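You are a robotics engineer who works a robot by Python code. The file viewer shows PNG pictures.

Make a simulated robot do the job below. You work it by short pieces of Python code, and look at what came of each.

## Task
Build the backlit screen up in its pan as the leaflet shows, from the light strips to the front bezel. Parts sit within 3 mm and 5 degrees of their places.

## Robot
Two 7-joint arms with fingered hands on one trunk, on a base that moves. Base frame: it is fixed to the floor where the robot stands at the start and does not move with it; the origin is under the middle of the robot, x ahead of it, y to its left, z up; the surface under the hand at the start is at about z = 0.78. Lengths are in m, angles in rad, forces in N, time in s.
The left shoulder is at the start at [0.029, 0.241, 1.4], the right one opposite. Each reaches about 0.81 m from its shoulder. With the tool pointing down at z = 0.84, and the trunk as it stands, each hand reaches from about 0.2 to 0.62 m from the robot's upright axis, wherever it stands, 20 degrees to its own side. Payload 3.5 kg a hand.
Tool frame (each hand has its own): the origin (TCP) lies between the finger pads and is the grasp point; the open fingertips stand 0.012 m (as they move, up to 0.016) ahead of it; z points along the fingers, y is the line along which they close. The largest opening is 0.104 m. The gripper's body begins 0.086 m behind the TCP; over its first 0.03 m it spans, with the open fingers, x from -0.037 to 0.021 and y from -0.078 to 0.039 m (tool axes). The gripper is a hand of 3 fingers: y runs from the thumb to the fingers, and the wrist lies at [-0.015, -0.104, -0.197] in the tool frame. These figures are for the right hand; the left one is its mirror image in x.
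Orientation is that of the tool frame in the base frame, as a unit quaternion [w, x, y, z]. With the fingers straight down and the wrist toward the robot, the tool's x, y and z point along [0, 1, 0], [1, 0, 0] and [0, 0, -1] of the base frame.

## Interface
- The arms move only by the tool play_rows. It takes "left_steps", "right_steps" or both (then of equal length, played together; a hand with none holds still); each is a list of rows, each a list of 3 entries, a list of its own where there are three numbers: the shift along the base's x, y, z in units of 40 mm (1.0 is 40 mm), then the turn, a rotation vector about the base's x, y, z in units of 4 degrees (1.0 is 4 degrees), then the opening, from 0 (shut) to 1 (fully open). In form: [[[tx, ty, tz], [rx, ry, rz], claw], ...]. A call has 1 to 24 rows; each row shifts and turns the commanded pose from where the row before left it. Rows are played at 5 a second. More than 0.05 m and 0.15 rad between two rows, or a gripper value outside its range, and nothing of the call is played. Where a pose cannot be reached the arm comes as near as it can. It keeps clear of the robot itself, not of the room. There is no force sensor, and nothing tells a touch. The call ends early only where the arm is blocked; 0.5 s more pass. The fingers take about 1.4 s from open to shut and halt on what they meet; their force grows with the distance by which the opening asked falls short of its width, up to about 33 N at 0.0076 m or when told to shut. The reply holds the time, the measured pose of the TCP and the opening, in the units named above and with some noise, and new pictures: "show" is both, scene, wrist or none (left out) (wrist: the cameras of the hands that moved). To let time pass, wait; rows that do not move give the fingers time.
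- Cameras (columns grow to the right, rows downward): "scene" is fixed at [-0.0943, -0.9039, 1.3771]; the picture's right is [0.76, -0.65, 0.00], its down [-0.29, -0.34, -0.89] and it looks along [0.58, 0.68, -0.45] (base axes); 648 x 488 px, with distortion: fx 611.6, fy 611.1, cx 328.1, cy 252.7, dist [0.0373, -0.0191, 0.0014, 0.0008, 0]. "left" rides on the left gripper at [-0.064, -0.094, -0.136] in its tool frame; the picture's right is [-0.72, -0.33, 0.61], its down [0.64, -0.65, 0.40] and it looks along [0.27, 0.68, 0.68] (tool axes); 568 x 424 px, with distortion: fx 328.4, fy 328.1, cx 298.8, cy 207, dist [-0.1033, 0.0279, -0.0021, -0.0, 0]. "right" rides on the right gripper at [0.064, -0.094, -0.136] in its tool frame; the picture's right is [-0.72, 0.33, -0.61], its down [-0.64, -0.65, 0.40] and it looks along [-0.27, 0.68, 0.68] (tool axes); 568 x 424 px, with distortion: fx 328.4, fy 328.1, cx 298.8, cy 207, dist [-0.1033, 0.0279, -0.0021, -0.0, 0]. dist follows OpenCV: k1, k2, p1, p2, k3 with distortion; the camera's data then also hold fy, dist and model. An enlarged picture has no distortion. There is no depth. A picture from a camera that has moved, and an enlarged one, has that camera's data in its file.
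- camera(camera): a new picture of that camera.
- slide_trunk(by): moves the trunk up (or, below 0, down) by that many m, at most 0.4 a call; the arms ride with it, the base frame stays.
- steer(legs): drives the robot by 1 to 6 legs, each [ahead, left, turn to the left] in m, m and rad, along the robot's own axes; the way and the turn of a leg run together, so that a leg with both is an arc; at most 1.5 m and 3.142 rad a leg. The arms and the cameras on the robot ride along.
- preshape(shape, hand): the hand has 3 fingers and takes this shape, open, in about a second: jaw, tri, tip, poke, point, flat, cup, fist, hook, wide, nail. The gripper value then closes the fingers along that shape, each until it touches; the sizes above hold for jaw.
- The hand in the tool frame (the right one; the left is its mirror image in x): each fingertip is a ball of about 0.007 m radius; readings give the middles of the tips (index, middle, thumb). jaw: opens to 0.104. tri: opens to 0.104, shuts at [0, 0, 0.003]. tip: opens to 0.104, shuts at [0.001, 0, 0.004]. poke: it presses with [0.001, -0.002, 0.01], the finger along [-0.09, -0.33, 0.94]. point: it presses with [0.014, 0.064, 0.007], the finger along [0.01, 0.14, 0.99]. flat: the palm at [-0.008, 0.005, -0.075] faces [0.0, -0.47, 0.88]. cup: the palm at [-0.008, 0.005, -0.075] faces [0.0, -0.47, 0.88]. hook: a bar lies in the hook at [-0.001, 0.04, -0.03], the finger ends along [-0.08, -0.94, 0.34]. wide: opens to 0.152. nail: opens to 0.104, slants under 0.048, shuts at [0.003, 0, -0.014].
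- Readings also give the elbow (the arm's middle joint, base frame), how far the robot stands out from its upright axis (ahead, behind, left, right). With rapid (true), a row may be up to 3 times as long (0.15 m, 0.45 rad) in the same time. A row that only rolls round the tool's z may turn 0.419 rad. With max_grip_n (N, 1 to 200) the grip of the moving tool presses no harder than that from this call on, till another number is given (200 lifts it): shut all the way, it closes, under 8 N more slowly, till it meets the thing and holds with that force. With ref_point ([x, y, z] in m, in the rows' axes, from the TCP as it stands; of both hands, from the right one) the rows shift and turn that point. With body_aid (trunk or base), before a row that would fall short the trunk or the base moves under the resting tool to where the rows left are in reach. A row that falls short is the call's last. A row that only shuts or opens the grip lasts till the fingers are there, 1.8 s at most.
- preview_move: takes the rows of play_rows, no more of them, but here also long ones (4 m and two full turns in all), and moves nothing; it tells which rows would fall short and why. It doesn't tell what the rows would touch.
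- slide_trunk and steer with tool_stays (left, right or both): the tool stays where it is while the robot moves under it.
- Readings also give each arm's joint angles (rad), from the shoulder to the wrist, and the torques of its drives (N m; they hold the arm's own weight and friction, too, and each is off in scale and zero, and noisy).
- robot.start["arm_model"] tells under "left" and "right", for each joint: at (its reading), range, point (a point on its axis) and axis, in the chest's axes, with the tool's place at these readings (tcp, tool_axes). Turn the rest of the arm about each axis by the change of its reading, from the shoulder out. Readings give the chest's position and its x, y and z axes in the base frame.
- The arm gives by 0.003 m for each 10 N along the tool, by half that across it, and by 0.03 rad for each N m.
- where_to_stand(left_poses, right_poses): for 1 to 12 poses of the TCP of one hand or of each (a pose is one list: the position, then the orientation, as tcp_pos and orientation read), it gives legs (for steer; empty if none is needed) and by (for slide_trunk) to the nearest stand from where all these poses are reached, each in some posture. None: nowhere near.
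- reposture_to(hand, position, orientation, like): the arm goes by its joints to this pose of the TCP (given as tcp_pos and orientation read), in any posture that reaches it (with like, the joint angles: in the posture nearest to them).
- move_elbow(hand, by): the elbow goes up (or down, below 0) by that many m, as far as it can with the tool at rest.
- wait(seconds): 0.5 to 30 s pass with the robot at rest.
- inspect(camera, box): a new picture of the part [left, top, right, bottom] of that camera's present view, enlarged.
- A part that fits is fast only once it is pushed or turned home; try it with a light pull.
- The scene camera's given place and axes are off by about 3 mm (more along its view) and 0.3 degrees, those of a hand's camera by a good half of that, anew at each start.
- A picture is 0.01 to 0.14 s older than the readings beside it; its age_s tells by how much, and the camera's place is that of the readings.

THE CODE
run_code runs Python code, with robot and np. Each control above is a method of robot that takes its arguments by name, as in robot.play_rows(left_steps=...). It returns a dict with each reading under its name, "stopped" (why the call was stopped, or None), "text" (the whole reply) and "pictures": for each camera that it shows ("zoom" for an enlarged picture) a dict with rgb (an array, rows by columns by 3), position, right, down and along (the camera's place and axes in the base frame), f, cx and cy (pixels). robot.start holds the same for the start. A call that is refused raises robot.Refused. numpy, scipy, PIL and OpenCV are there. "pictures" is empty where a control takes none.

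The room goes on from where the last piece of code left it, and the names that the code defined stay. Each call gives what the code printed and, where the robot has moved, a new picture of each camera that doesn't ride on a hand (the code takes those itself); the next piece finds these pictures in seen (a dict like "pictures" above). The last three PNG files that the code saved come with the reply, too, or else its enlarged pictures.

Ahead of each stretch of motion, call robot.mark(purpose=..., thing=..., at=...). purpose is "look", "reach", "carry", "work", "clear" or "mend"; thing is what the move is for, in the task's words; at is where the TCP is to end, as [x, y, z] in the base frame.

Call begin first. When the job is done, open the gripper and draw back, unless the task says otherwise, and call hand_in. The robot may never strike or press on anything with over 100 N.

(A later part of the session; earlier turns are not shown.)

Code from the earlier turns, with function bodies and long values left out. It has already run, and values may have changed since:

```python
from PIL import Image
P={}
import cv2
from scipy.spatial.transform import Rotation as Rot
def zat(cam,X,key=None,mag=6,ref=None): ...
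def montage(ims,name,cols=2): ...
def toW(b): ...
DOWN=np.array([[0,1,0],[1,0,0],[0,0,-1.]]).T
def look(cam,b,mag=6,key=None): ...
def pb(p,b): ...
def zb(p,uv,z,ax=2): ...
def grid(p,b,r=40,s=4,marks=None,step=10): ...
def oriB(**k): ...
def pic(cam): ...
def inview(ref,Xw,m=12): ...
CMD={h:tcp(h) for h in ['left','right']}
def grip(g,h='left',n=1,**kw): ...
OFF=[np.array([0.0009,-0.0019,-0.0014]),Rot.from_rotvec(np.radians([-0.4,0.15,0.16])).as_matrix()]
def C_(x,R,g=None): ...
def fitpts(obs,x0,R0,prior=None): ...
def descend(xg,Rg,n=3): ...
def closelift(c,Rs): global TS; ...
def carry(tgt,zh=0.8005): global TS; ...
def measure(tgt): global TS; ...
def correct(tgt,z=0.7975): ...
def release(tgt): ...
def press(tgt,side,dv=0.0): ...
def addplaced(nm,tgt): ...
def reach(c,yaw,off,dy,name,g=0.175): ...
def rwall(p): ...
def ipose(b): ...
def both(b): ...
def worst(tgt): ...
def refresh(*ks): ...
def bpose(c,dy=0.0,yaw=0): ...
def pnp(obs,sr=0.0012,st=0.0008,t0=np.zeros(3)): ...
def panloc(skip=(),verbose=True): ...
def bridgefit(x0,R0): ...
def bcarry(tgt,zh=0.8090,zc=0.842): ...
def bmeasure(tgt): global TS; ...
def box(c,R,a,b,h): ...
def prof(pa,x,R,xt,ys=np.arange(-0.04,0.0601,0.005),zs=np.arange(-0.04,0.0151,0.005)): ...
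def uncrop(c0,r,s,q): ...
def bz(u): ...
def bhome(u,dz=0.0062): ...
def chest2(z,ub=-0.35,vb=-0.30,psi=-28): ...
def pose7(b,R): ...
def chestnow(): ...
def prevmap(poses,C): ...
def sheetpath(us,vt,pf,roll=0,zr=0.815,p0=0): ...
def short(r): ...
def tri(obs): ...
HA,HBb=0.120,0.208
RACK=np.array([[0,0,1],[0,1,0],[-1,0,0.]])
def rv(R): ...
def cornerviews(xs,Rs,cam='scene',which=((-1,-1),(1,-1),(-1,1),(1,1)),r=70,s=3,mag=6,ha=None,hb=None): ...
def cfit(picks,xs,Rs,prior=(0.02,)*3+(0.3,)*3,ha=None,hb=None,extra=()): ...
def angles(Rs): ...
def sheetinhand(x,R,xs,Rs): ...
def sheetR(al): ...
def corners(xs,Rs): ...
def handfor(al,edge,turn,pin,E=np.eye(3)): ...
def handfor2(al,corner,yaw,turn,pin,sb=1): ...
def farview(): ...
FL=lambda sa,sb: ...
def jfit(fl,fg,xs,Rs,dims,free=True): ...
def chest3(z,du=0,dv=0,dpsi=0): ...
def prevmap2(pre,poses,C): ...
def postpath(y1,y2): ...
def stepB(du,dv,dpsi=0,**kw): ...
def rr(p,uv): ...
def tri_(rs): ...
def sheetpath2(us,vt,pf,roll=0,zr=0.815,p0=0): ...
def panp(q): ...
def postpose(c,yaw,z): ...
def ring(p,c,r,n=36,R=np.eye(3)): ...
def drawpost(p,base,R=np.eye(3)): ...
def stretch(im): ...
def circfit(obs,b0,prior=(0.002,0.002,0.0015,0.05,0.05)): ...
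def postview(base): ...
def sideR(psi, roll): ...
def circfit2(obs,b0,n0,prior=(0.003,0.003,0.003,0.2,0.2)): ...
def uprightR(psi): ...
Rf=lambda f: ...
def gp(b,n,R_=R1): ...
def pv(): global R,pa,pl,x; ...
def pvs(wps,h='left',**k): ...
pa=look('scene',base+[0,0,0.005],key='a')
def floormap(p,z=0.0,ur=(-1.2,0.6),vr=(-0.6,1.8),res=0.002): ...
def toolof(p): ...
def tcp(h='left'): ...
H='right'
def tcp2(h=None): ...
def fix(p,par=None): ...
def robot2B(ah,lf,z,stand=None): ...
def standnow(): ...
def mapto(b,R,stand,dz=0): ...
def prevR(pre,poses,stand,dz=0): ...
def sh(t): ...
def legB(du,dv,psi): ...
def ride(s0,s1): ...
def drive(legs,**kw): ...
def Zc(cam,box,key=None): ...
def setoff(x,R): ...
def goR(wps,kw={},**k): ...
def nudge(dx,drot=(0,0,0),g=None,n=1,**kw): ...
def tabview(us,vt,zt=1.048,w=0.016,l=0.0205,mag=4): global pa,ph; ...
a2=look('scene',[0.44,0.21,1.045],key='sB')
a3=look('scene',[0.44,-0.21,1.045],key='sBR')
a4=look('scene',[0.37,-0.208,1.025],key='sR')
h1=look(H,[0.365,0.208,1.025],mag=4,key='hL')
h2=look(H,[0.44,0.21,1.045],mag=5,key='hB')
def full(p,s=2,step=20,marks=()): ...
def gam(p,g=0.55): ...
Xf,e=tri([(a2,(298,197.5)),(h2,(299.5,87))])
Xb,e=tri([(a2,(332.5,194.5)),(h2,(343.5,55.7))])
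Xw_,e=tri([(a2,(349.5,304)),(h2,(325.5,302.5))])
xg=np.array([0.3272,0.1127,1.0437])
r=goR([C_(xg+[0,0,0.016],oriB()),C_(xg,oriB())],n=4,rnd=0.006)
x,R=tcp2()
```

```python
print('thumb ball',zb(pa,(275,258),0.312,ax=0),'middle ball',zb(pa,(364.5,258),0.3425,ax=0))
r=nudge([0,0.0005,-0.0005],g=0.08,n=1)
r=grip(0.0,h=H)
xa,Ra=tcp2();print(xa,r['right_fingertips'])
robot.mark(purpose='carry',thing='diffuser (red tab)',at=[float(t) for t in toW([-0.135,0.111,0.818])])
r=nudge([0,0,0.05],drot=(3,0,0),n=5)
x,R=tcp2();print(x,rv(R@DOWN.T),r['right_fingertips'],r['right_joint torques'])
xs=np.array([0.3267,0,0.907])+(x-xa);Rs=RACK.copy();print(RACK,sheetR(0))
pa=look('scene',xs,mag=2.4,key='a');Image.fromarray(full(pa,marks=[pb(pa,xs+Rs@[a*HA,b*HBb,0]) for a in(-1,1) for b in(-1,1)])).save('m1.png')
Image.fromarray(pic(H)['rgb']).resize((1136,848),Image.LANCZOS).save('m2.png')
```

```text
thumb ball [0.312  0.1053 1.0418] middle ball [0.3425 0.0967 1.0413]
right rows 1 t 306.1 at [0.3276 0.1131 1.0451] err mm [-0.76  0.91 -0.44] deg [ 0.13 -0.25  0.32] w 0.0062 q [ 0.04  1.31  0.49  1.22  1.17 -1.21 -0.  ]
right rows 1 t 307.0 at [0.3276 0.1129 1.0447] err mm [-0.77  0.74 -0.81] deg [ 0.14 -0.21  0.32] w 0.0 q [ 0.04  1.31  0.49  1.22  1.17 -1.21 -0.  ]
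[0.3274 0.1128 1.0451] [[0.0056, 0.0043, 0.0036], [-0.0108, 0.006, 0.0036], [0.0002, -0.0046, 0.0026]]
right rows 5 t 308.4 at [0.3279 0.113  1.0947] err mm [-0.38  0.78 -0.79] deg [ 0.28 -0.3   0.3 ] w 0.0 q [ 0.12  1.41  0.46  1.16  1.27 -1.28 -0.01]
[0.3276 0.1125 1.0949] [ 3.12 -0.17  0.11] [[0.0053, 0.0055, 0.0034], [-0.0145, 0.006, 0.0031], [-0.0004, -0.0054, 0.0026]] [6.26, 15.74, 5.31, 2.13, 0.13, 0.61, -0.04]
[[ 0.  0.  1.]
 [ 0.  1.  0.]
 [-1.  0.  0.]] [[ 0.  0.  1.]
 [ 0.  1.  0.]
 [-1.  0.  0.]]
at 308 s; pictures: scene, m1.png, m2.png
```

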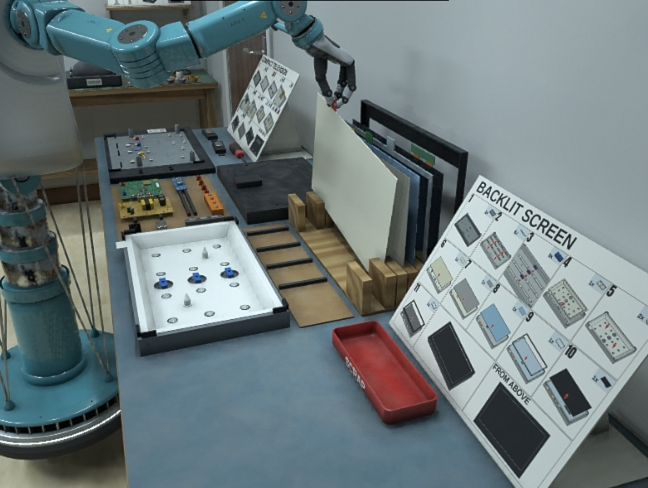

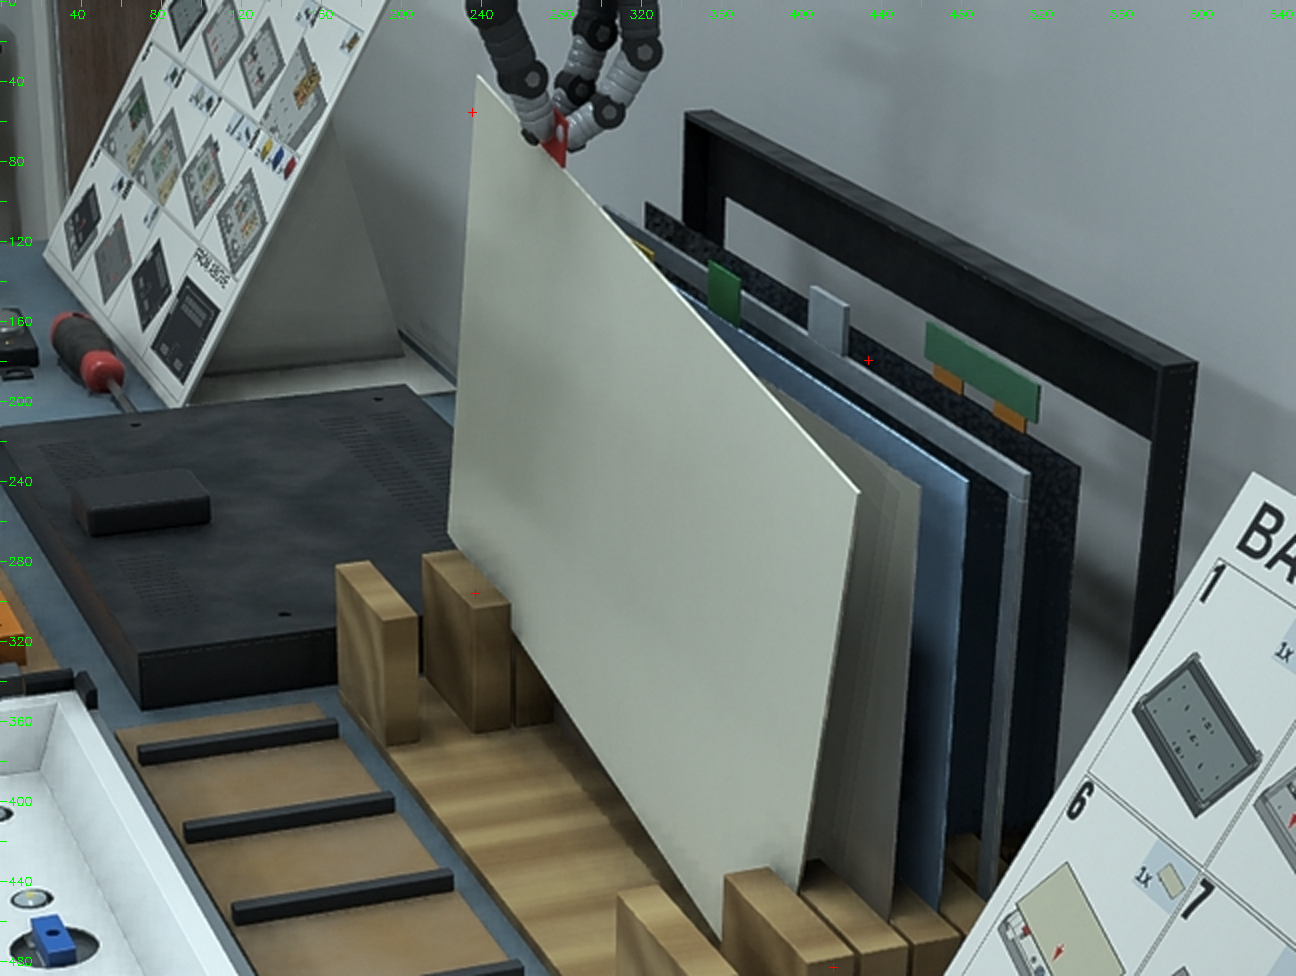

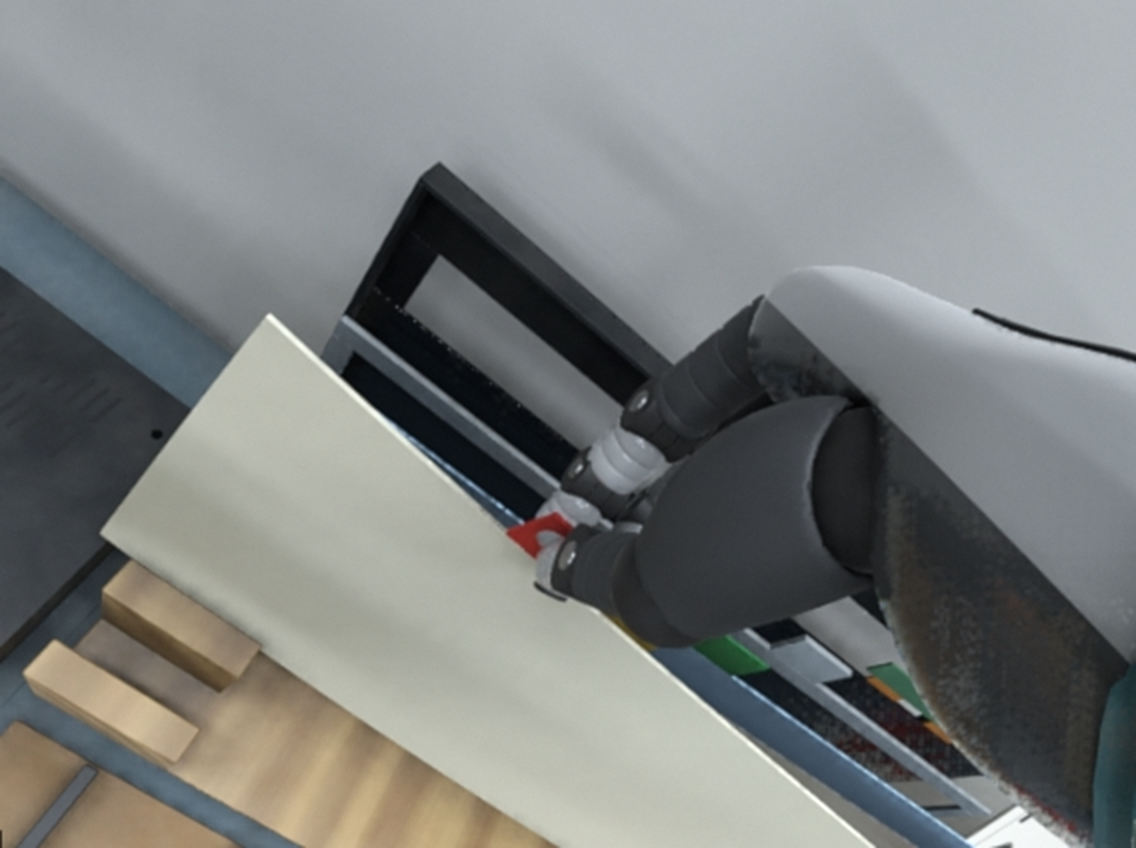

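```python
ph=pic(H)
obs=[(pa,(239,37),[-HA,HBb,0]),(pa,(429.5,246),[-HA,-HBb,0]),(pa,(224,267),[HA,HBb,0]),(ph,(134.5,157),[-HA,HBb,0]),(ph,(51.5,267),[HA,HBb,0])]
xs,Rs=fitpts([(p,np.array(uv,float),m) for p,uv,m in obs],xs,Rs)
T_=sheetinhand(x,R,xs,Rs);corners(xs,Rs)
tabview(0.3267,0.111,zt=1.098,mag=5)
```

```text
fit res mm [1.22 0.32 1.05 0.24 0.49]
sheet [0.3278 0.0225 0.9408] (np.float64(-1.07), array([ 9.11, -0.01, -0.07])) pinch in sheet mm [-134.4  112.9   -2.8] turn in hand [ 5.99  1.22 -0.14]
(-1, -1) [ 0.3298 -0.2019  1.0264]
(1, -1) [ 0.3253 -0.1639  0.7895]
(-1, 1) [0.3303 0.2089 1.0922]
(1, 1) [0.3259 0.2469 0.8553]
at 308 s; pictures: m1.png
```

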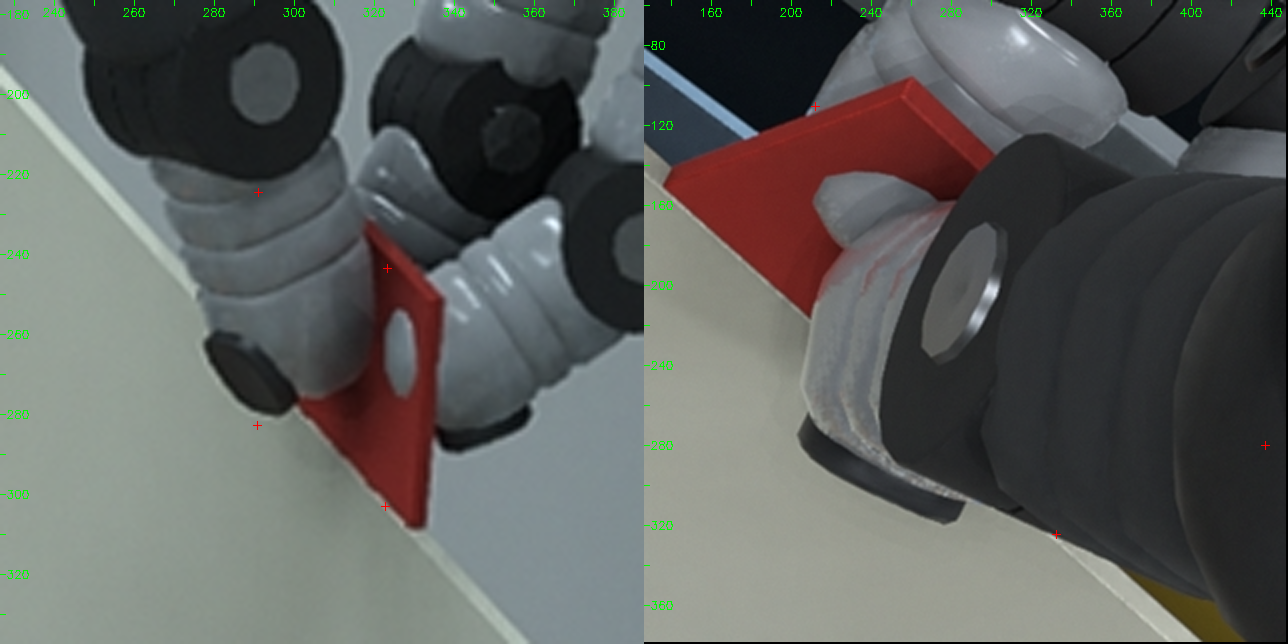

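```python
def sheetfit(xs,Rs,verbose=True,cams=None,ha=None,hb=None,iters=(14,6,3),prior=(0.01,)*3+(0.1,)*3,seg=0.05,skip=()):
    # edges near each visible corner, from enlarged pictures
    ha=ha or HA;hb=hb or HBb;items=[];keys=[]
    for cam in cams or('scene',H):
        ref=pic(cam)
        for sa in(-1,1):
            for sb in(-1,1):
                c=np.array([sa*ha,sb*hb,0.]);cw=xs+Rs@c
                if (cam,sa,sb) in skip or not inview(ref,toW(cw),m=4):continue
                p=zat(cam,toW(xs+Rs@(c-[sa*0.01,sb*0.01,0])),mag=6 if cam=='scene' else 3.5,key=(cam,sa,sb),ref=ref);keys.append((cam,sa,sb))
                items+=[(p,c-[sa*0.004,0,0],c-[sa*seg,0,0],8),(p,c-[0,sb*0.004,0],c-[0,sb*seg,0],8)]
    return items,keys
def showcorners(xs,Rs,keys,ha=None,hb=None,r=70,s=3,name='m1.png'):
    ha=ha or HA;hb=hb or HBb;ims=[]
    for k in keys:
        c=xs+Rs@[k[1]*ha,k[2]*hb,0];im=grid(P[k],c,r,s,step=10);cv2.putText(im,str(k),(40,im.shape[0]-8),0,0.5,(255,255,0),1);ims.append(im)
    montage(ims,name,cols=3)
r=nudge([0,0,0.008],drot=(-10,0,0),n=4)
x,R=tcp2();print(x,rv(R@DOWN.T),r['right_fingertips'],r['right_joint torques'])
xs,Rs=x+R@T_[0],R@T_[1]
pa=look('scene',xs,mag=2.2,key='a');Image.fromarray(full(pa,marks=[pb(pa,xs+Rs@[a*HA,b*HBb,0]) for a in(-1,1) for b in(-1,1)])).save('m1.png')
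ph=pic(H);Image.fromarray(full(ph,marks=[pb(ph,xs+Rs@[a*HA,HBb,0]) for a in(-1,1)])).save('m2.png')
```

```text
right rows 4 t 309.6 at [0.328  0.1124 1.1021] err mm [-0.31  0.2  -1.41] deg [-0.13 -0.25  0.25] w 0.0 q [ 0.07  1.43  0.46  1.28  1.13 -1.3   0.06]
[0.3281 0.1118 1.1023] [-7.3  -0.16  0.03] [[0.0053, 0.0055, 0.0034], [-0.0114, 0.0059, 0.0037], [-0.0002, -0.0049, 0.0017]] [5.85, 14.48, 5.9, 1.99, -0.27, 0.48, -0.05]
at 310 s; pictures: scene, m1.png, m2.png
```

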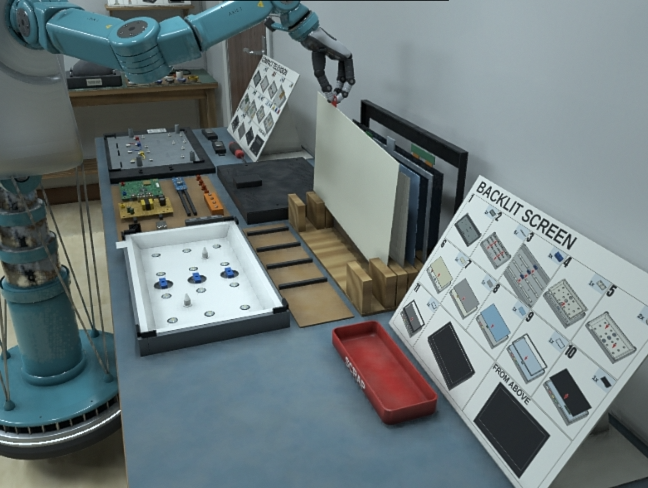

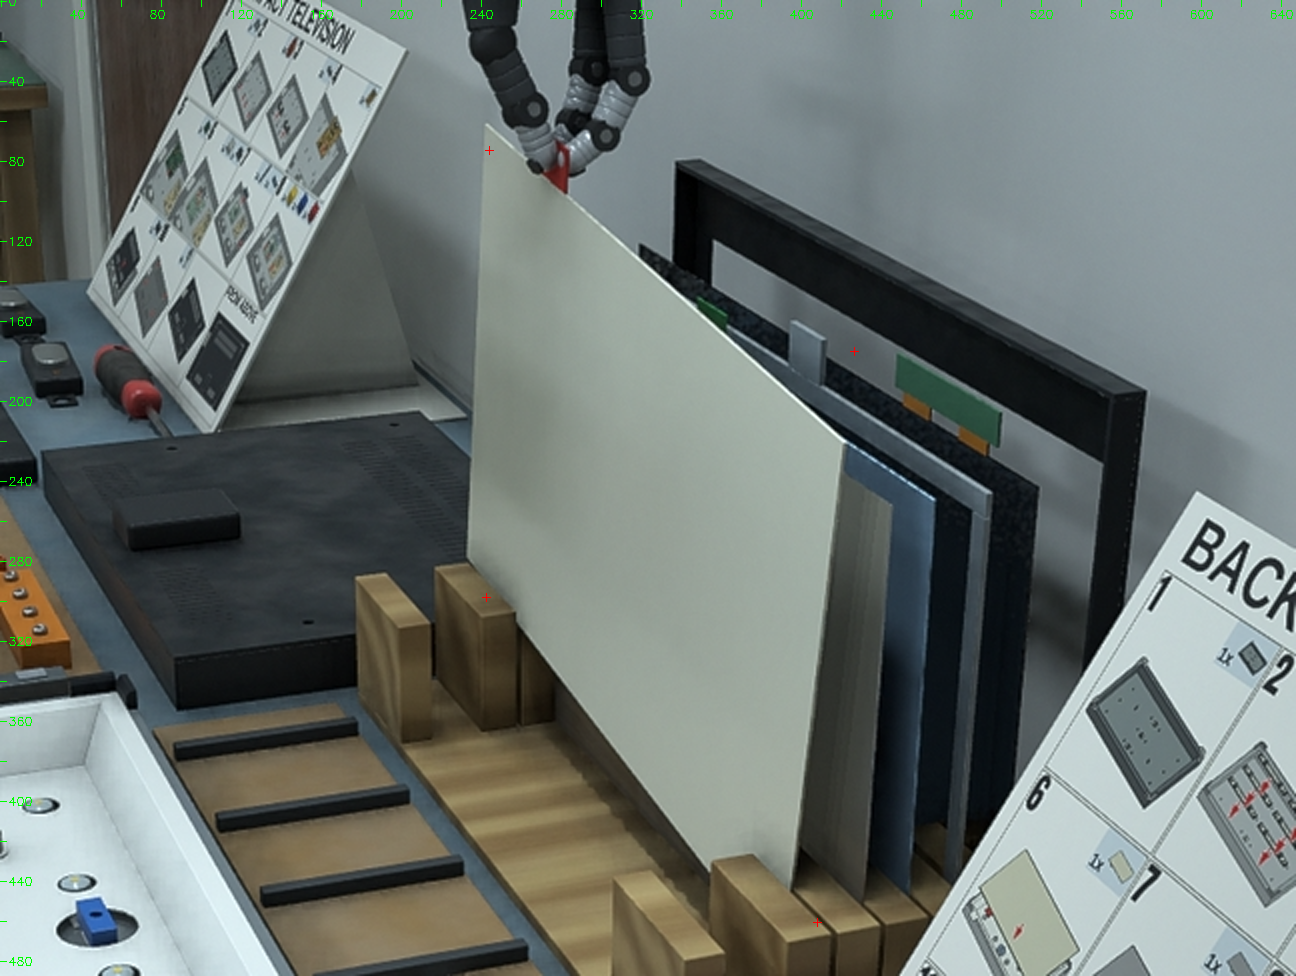

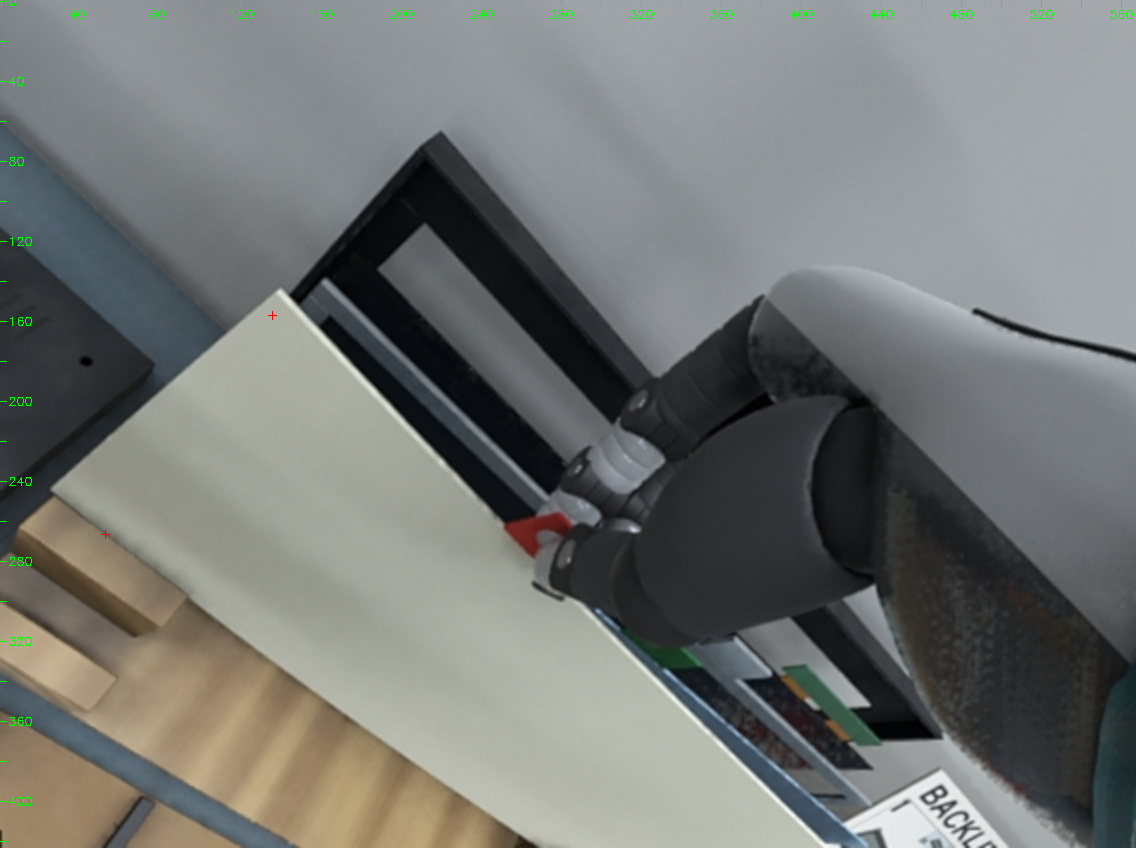

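```python
obs=[(pa,(243,62),[-HA,HBb,0]),(pa,(422.5,221),[-HA,-HBb,0]),(pa,(233.5,279),[HA,HBb,0]),(ph,(140,144.5),[-HA,HBb,0]),(ph,(26,245),[HA,HBb,0])]
xs,Rs=fitpts([(p,np.array(uv,float),m) for p,uv,m in obs],xs,Rs)
T_=sheetinhand(x,R,xs,Rs);corners(xs,Rs)
tabview(0.3267,0.111,zt=1.106,mag=5)
```

```text
fit res mm [0.93 0.16 0.88 0.24 0.65]
sheet [0.3277 0.0121 0.955 ] (np.float64(-1.13), array([ 5.38, -0.01,  0.02])) pinch in sheet mm [-133.9  112.3   -2.2] turn in hand [12.67  1.28  0.11]
(-1, -1) [ 0.3302 -0.2062  1.055 ]
(1, -1) [ 0.3254 -0.1837  0.8161]
(-1, 1) [0.33  0.208 1.094]
(1, 1) [0.3253 0.2304 0.8551]
at 310 s; pictures: m1.png
```

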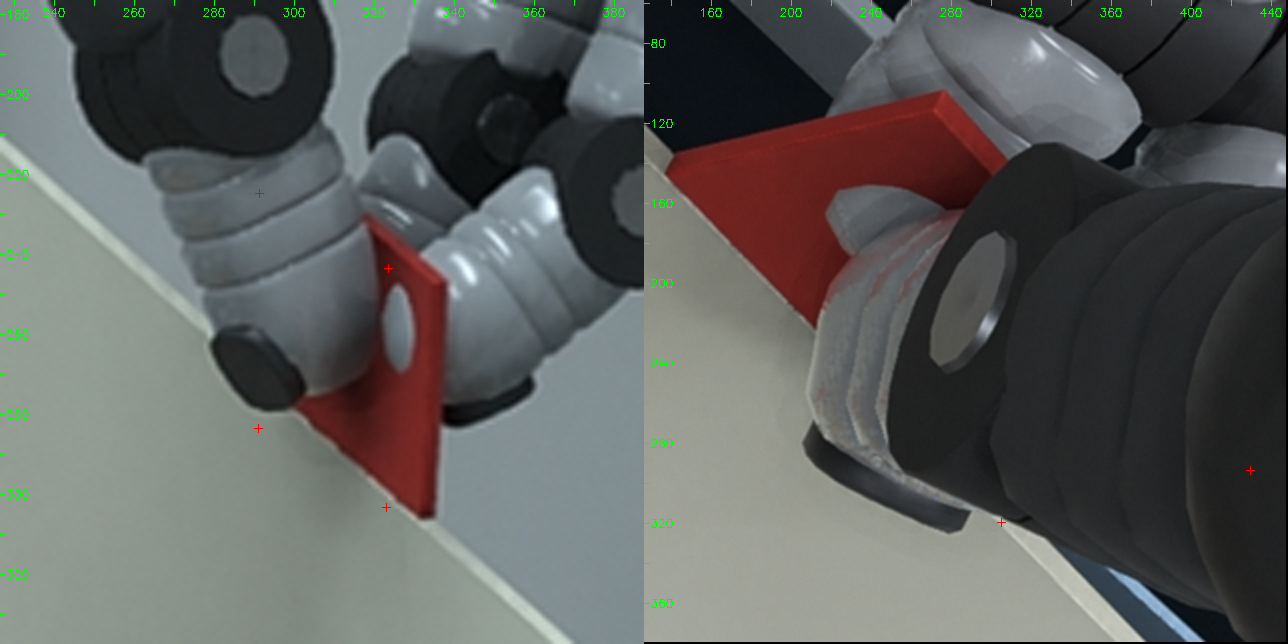

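```python
x0,R0=CMD[H]
def swingposes(vt,pf=66,zr=0.815,L=0.2545,ue=0.1205,als=((10,11),(22,23),(32,33),(45,45),(60,56),(75,62),(90,66))):
    o=[]
    for al,p_ in als:
        a=np.radians(al);o.append((np.array([ue-L*np.sin(a),vt,zr+L*np.cos(a)]),oriB(pitch=p_)))
    return o
ps=[(x0+[0,0,0.052],R0),(np.array([0.22,0.10,1.155]),R0),(np.array([0.119,0.087,1.12]),R0),(np.array([0.119,0.087,1.10]),R0),(np.array([0.119,0.111,1.072]),oriB())]+swingposes(0.111)
print(prevR(ps,[],standnow()))
g=P['gFR'];print('flange inner corner',zb(g,(158.5,262),0.815),'outer',zb(g,(310,246),0.815),'guide ends',zb(g,(152,126),0.8137),zb(g,(173.5,402),0.8137))
print('guide far: face top',zb(g,(160,106),0.1226,ax=0),'chamfer top',zb(g,(184,80),0.8235),'outer',zb(g,(203.5,62),0.8235))
```

```text
every row is in reach
flange inner corner [ 0.1091 -0.1971  0.815 ] outer [ 0.12  -0.208  0.815] guide ends [ 0.1218 -0.1852  0.8137] [ 0.0979 -0.2092  0.8137]
guide far: face top [ 0.1226 -0.1849  0.8185] chamfer top [ 0.1248 -0.1853  0.8235] outer [ 0.1279 -0.1852  0.8235]
at 310 s; pictures: scene
```

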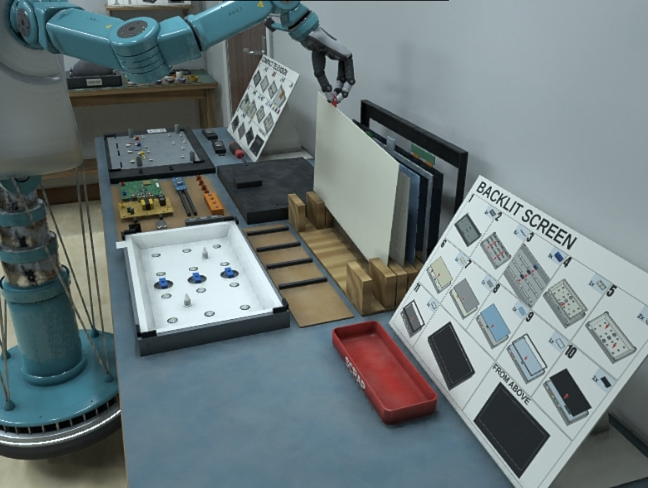

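```python
wps=[(x0+[0,0,0.055],R0),(np.array([0.215,0.10,x0[2]+0.055]),R0),(np.array([0.1185,0.0875,1.122]),R0)]
r=goR(wps,v=0.018,rnd=[0.008,0.04],ease=3)
x,R=tcp2();print(x,rv(R@DOWN.T),r['right_fingertips'])
xs,Rs=x+R@T_[0],R@T_[1]
def overview(xs,Rs,mag=2.0,ha=None,hb=None):
    global pa,ph
    ha=ha or HA;hb=hb or HBb
    pa=look('scene',xs,mag=mag,key='a');Image.fromarray(full(pa,marks=[pb(pa,xs+Rs@[a*ha,b*hb,0]) for a in(-1,1) for b in(-1,1)])).save('m2.png')
    ph=pic(H);Image.fromarray(full(ph,marks=[pb(ph,xs+Rs@[a*ha,hb,0]) for a in(-1,1)])).save('m3.png')
items,keys=sheetfit(xs,Rs);showcorners(xs,Rs,keys);overview(xs,Rs)
```

```text
right rows 18 t 313.6 at [0.1174 0.0882 1.1208] err mm [-1.13  0.73 -1.2 ] deg [ 0.09  0.1  -0.17] w 0.0 q [-0.45  0.91  1.53  2.    1.06 -1.88 -0.05]
[0.1172 0.0878 1.1209] [-7.08  0.22 -0.37] [[0.0042, 0.0032, 0.003], [-0.0114, 0.0059, 0.0037], [-0.0017, -0.0055, 0.0024]]
at 314 s; pictures: scene, m1.png, m2.png, m3.png
```

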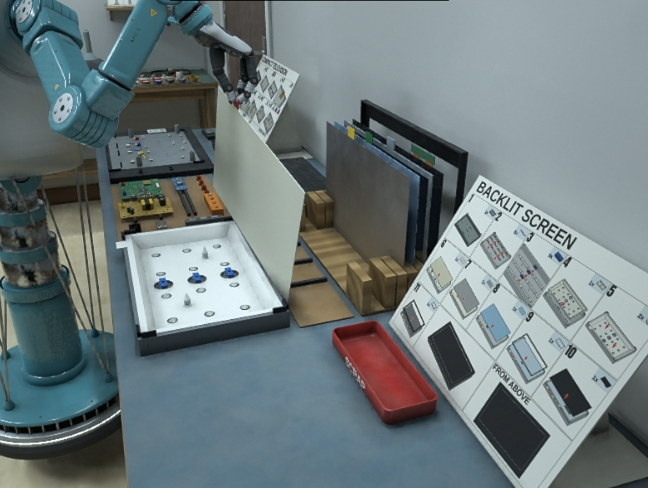

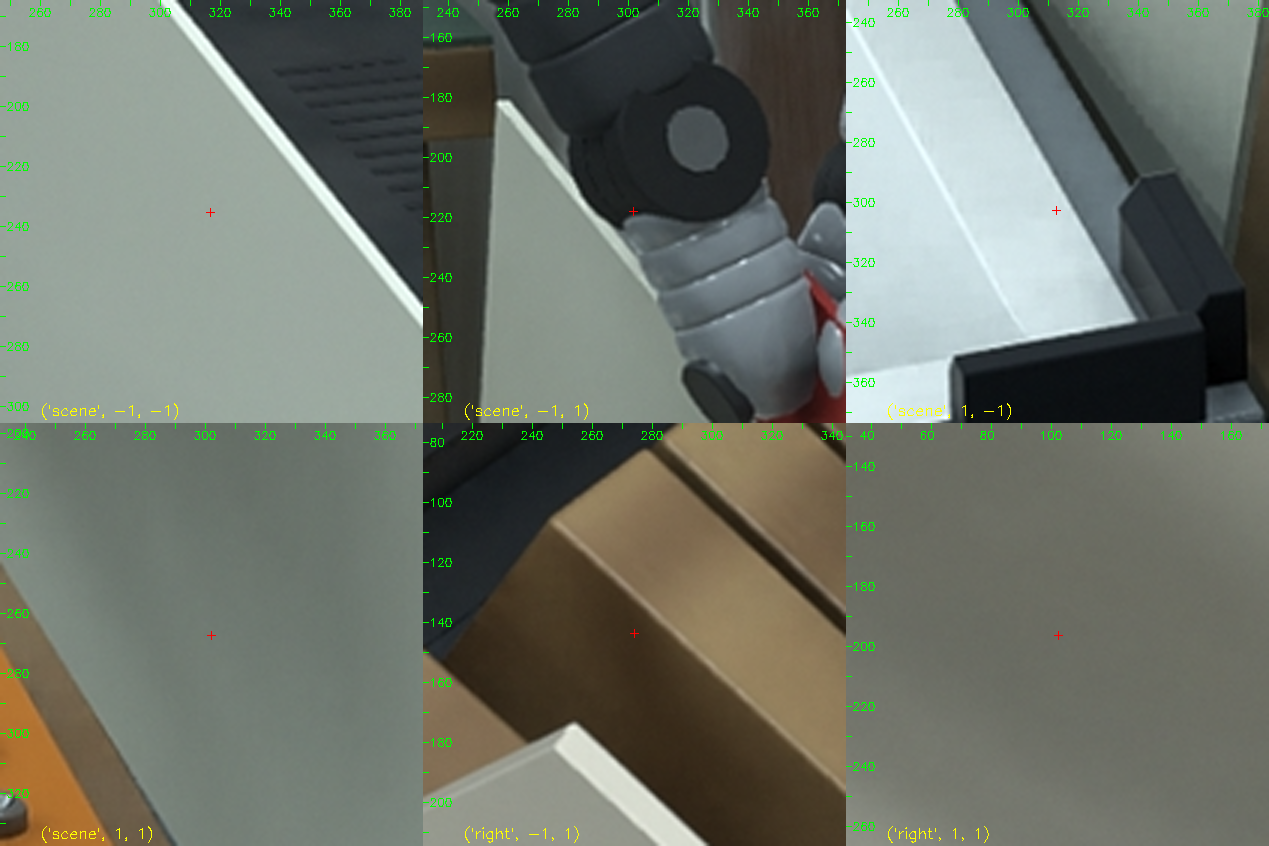

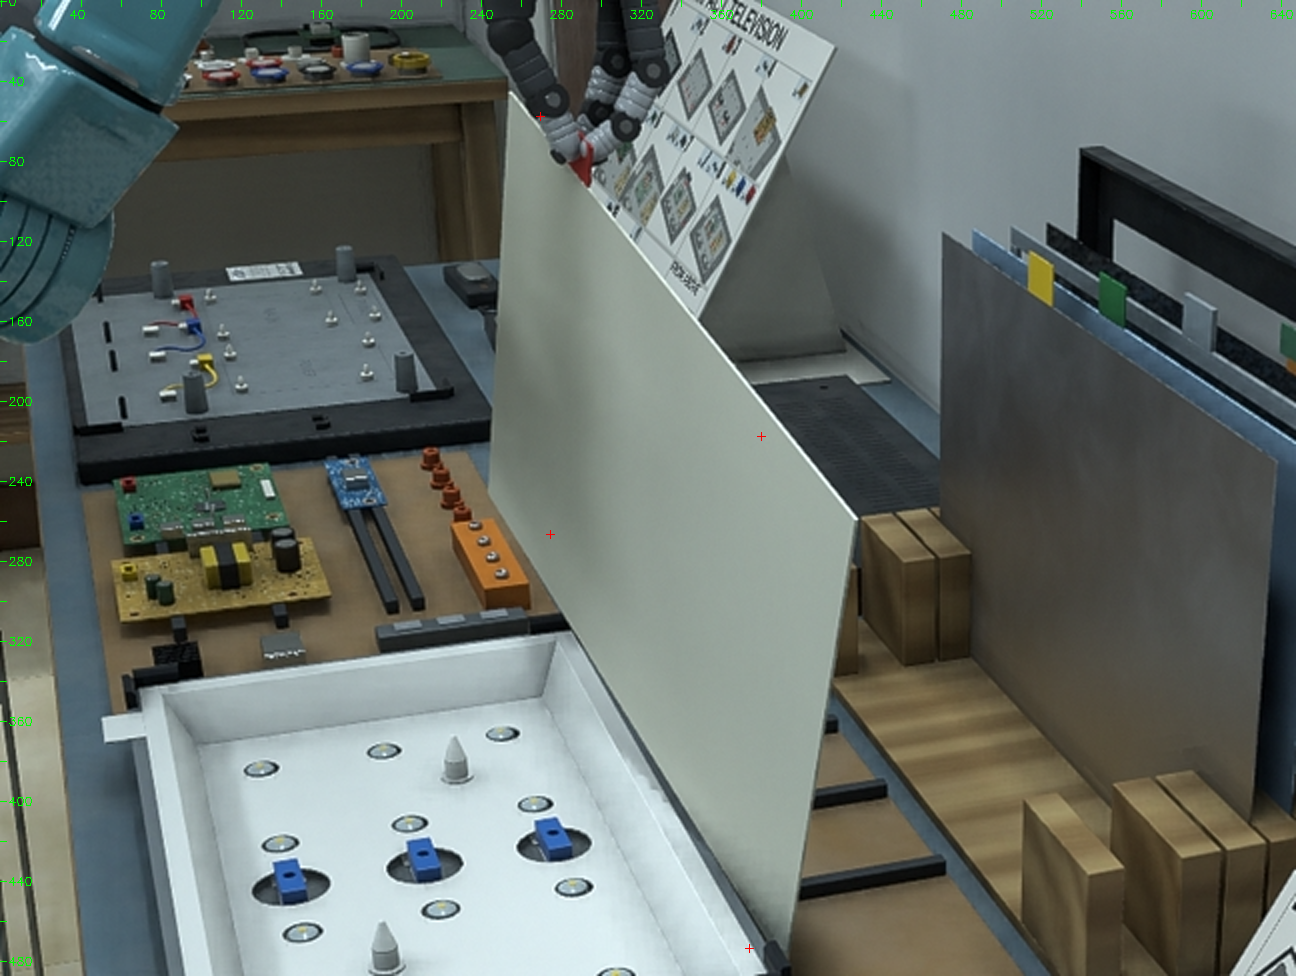

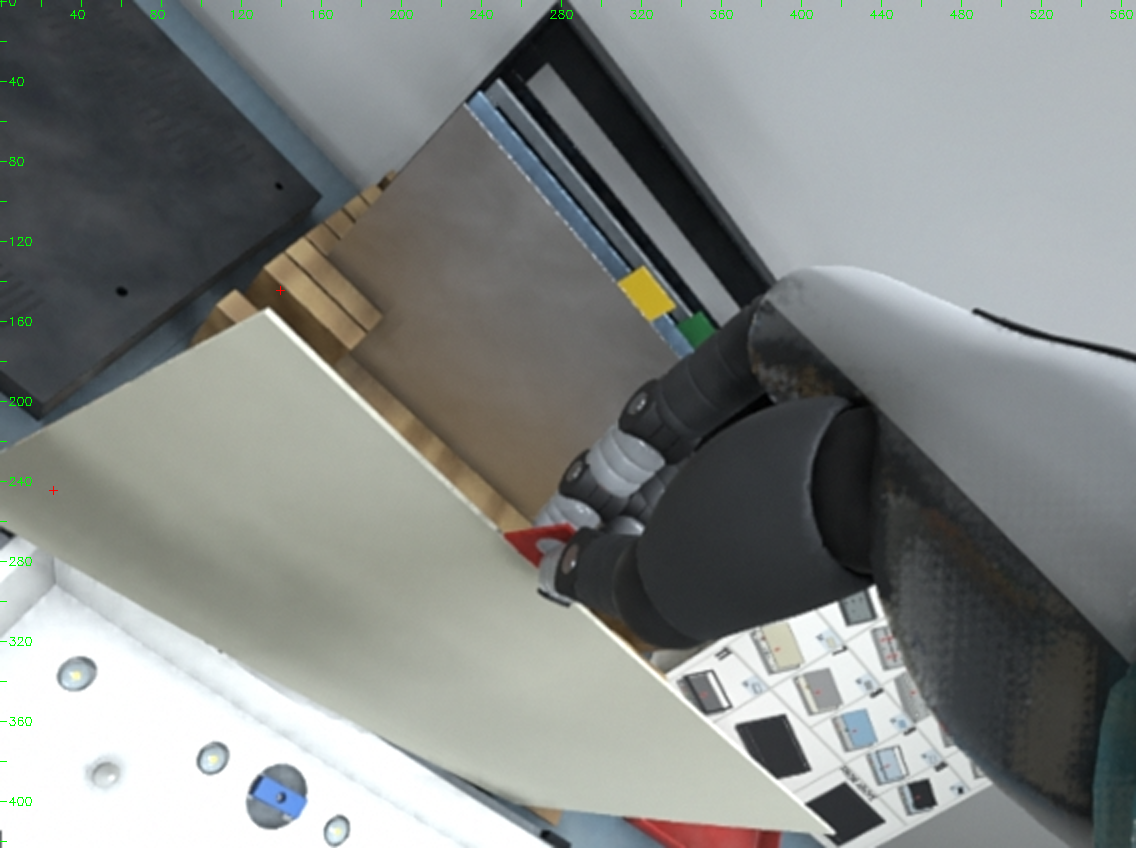

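```python
obs=[(pa,(255,45.5),[-HA,HBb,0]),(pa,(427.5,259),[-HA,-HBb,0]),(pa,(244.5,249),[HA,HBb,0]),(ph,(134,154),[-HA,HBb,0]),(ph,(417,417),[-HA,-HBb,0])]
xs,Rs=fitpts([(p,np.array(uv,float),m) for p,uv,m in obs],xs,Rs)
T_=sheetinhand(x,R,xs,Rs);corners(xs,Rs)
tabview(x[0],x[1],zt=x[2]+0.004,mag=5)
c=xs+Rs@[HA,-HBb,0];pc=look('scene',c+[0,0,0.01],mag=4,key='c');Image.fromarray(full(gam(pc,0.8),marks=[pb(pc,c)])).save('m2.png')
print(r['right_joint torques'])
```

```text
fit res mm [1.88 0.82 1.69 0.53 1.25]
sheet [0.1209 0.0069 0.9608] (np.float64(-4.97), array([13.3 , -0.9 ,  7.02])) pinch in sheet mm [-134.3  114.    -1.1] turn in hand [20.02  3.4   8.24]
(-1, -1) [ 0.1566 -0.2203  1.0299]
(1, -1) [ 0.1363 -0.1677  0.7966]
(-1, 1) [0.1054 0.1815 1.125 ]
(1, 1) [0.0851 0.2341 0.8917]
[0.26, 10.34, 3.64, 2.17, -0.06, 0.56, -0.05]
at 314 s; pictures: m1.png, m2.png
```

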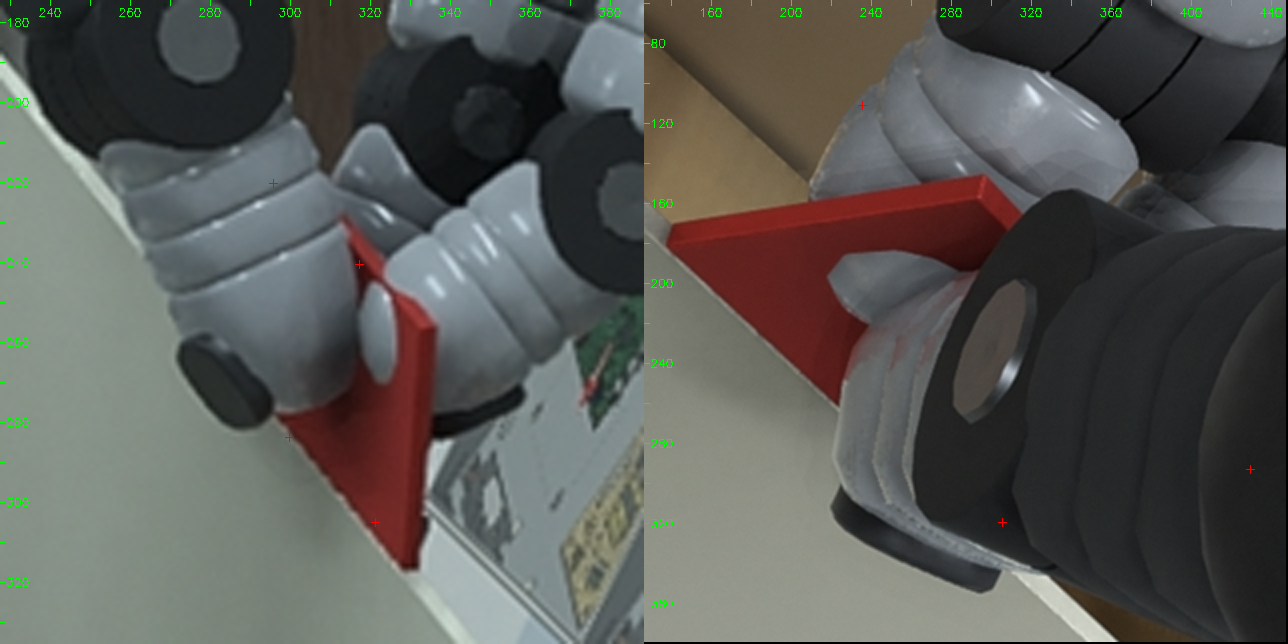

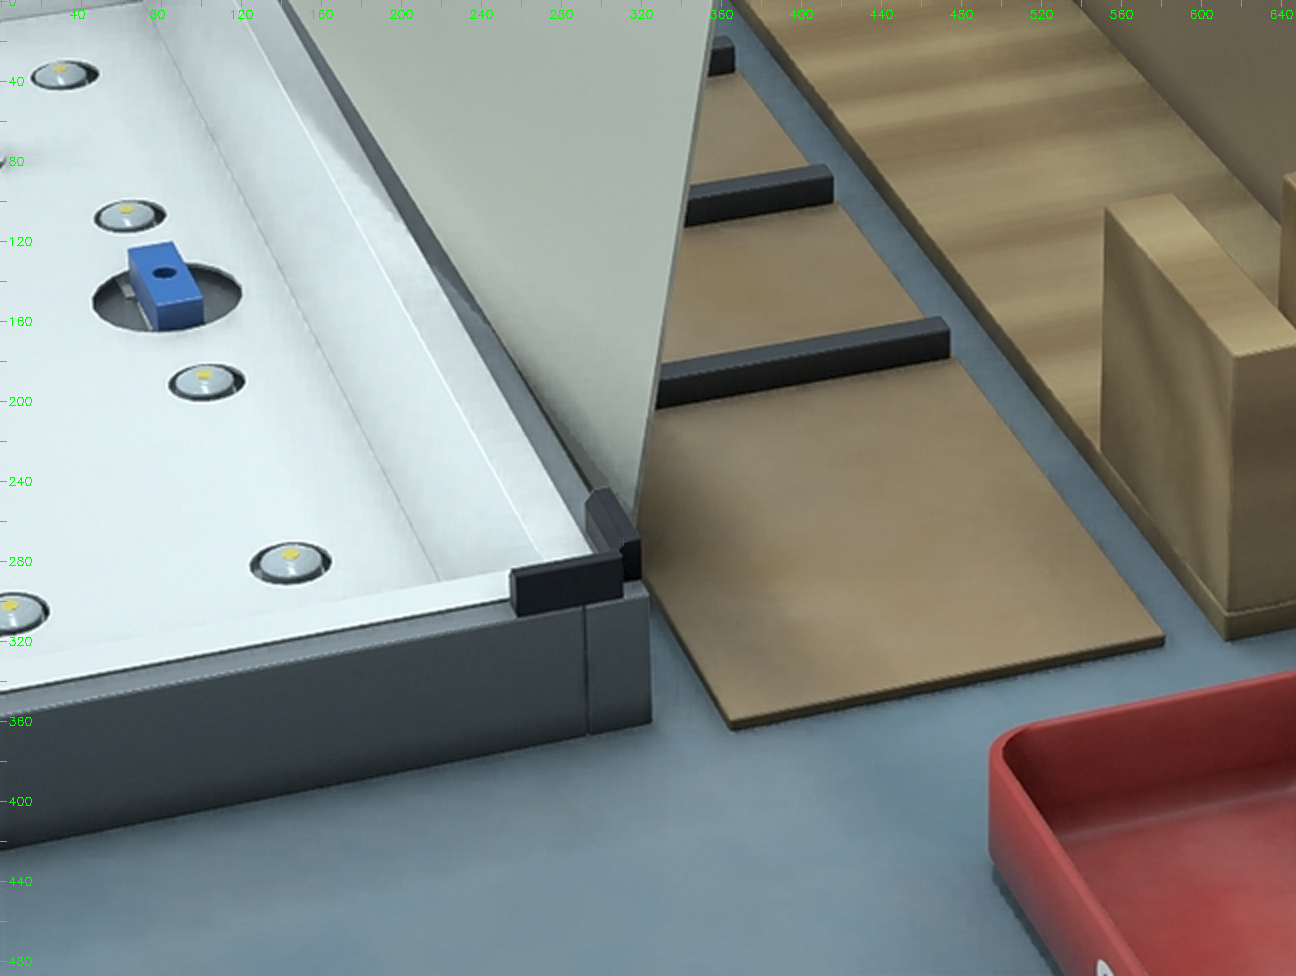

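```python
x0,R0=CMD[H];cn=xs+Rs@[HA,-HBb,0]
def Ru(d):return Rot.from_euler('x',d,degrees=True).as_matrix()
def about(x0,R0,c,d,sh=(0,0,0)):return (c+Ru(d)@(x0-c)+sh,Ru(d)@R0)
wps=[about(x0,R0,cn,4,(0.002,0,0.001)),about(x0,R0,cn,8,(0.003,-0.002,0.004)),about(x0,R0,cn,12,(0.003,-0.008,0.014)),about(x0,R0,cn,12,(0.0,-0.025,0.045))]
for w in wps:print(w[0])
print(pvs(wps,h=H,v=0.014,rnd=0.01,ease=3))
```

```text
[0.1205 0.0642 1.14  ]
[0.1215 0.0377 1.1583]
[0.1215 0.0063 1.1819]
[ 0.1185 -0.0107  1.2129]
(13, 'every row is in reach')
at 314 s; pictures: scene
```

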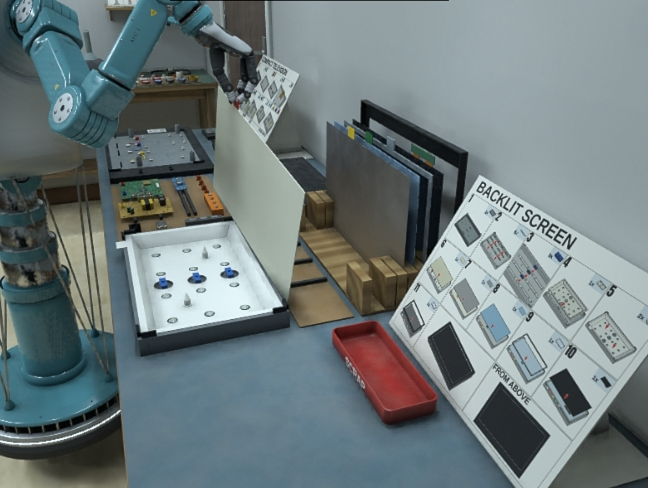

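```python
robot.mark(purpose='mend',thing='diffuser (red tab)',at=[float(t) for t in toW([0.116,-0.02,1.185])])
wps=[about(x0,R0,cn,4,(0.002,0,0.001)),about(x0,R0,cn,8,(0.003,0,0.004)),about(x0,R0,cn,12,(0.003,-0.002,0.014)),about(x0,R0,cn,12,(0.0,-0.008,0.042))]
r=goR(wps,v=0.014,rnd=0.01,ease=3)
x,R=tcp2();print(x,rv(R@DOWN.T),r['right_fingertips'])
xs,Rs=x+R@T_[0],R@T_[1]
tabview(x[0],x[1],zt=x[2]+0.004,mag=5);overview(xs,Rs,mag=1.5)
```

```text
right rows 12 t 316.4 at [0.1173 0.0061 1.2089] err mm [-1.22 -0.16 -1.03] deg [-0.07 -0.05  0.17] w 0.0 q [-0.72  1.22  2.    1.37  1.2  -1.96 -0.26]
[0.1169 0.0052 1.2102] [ 4.77  0.08 -0.03] [[0.0056, 0.0044, 0.0032], [-0.0114, 0.0059, 0.0037], [-0.0007, -0.0055, 0.0023]]
at 316 s; pictures: scene, m1.png, m2.png, m3.png
```

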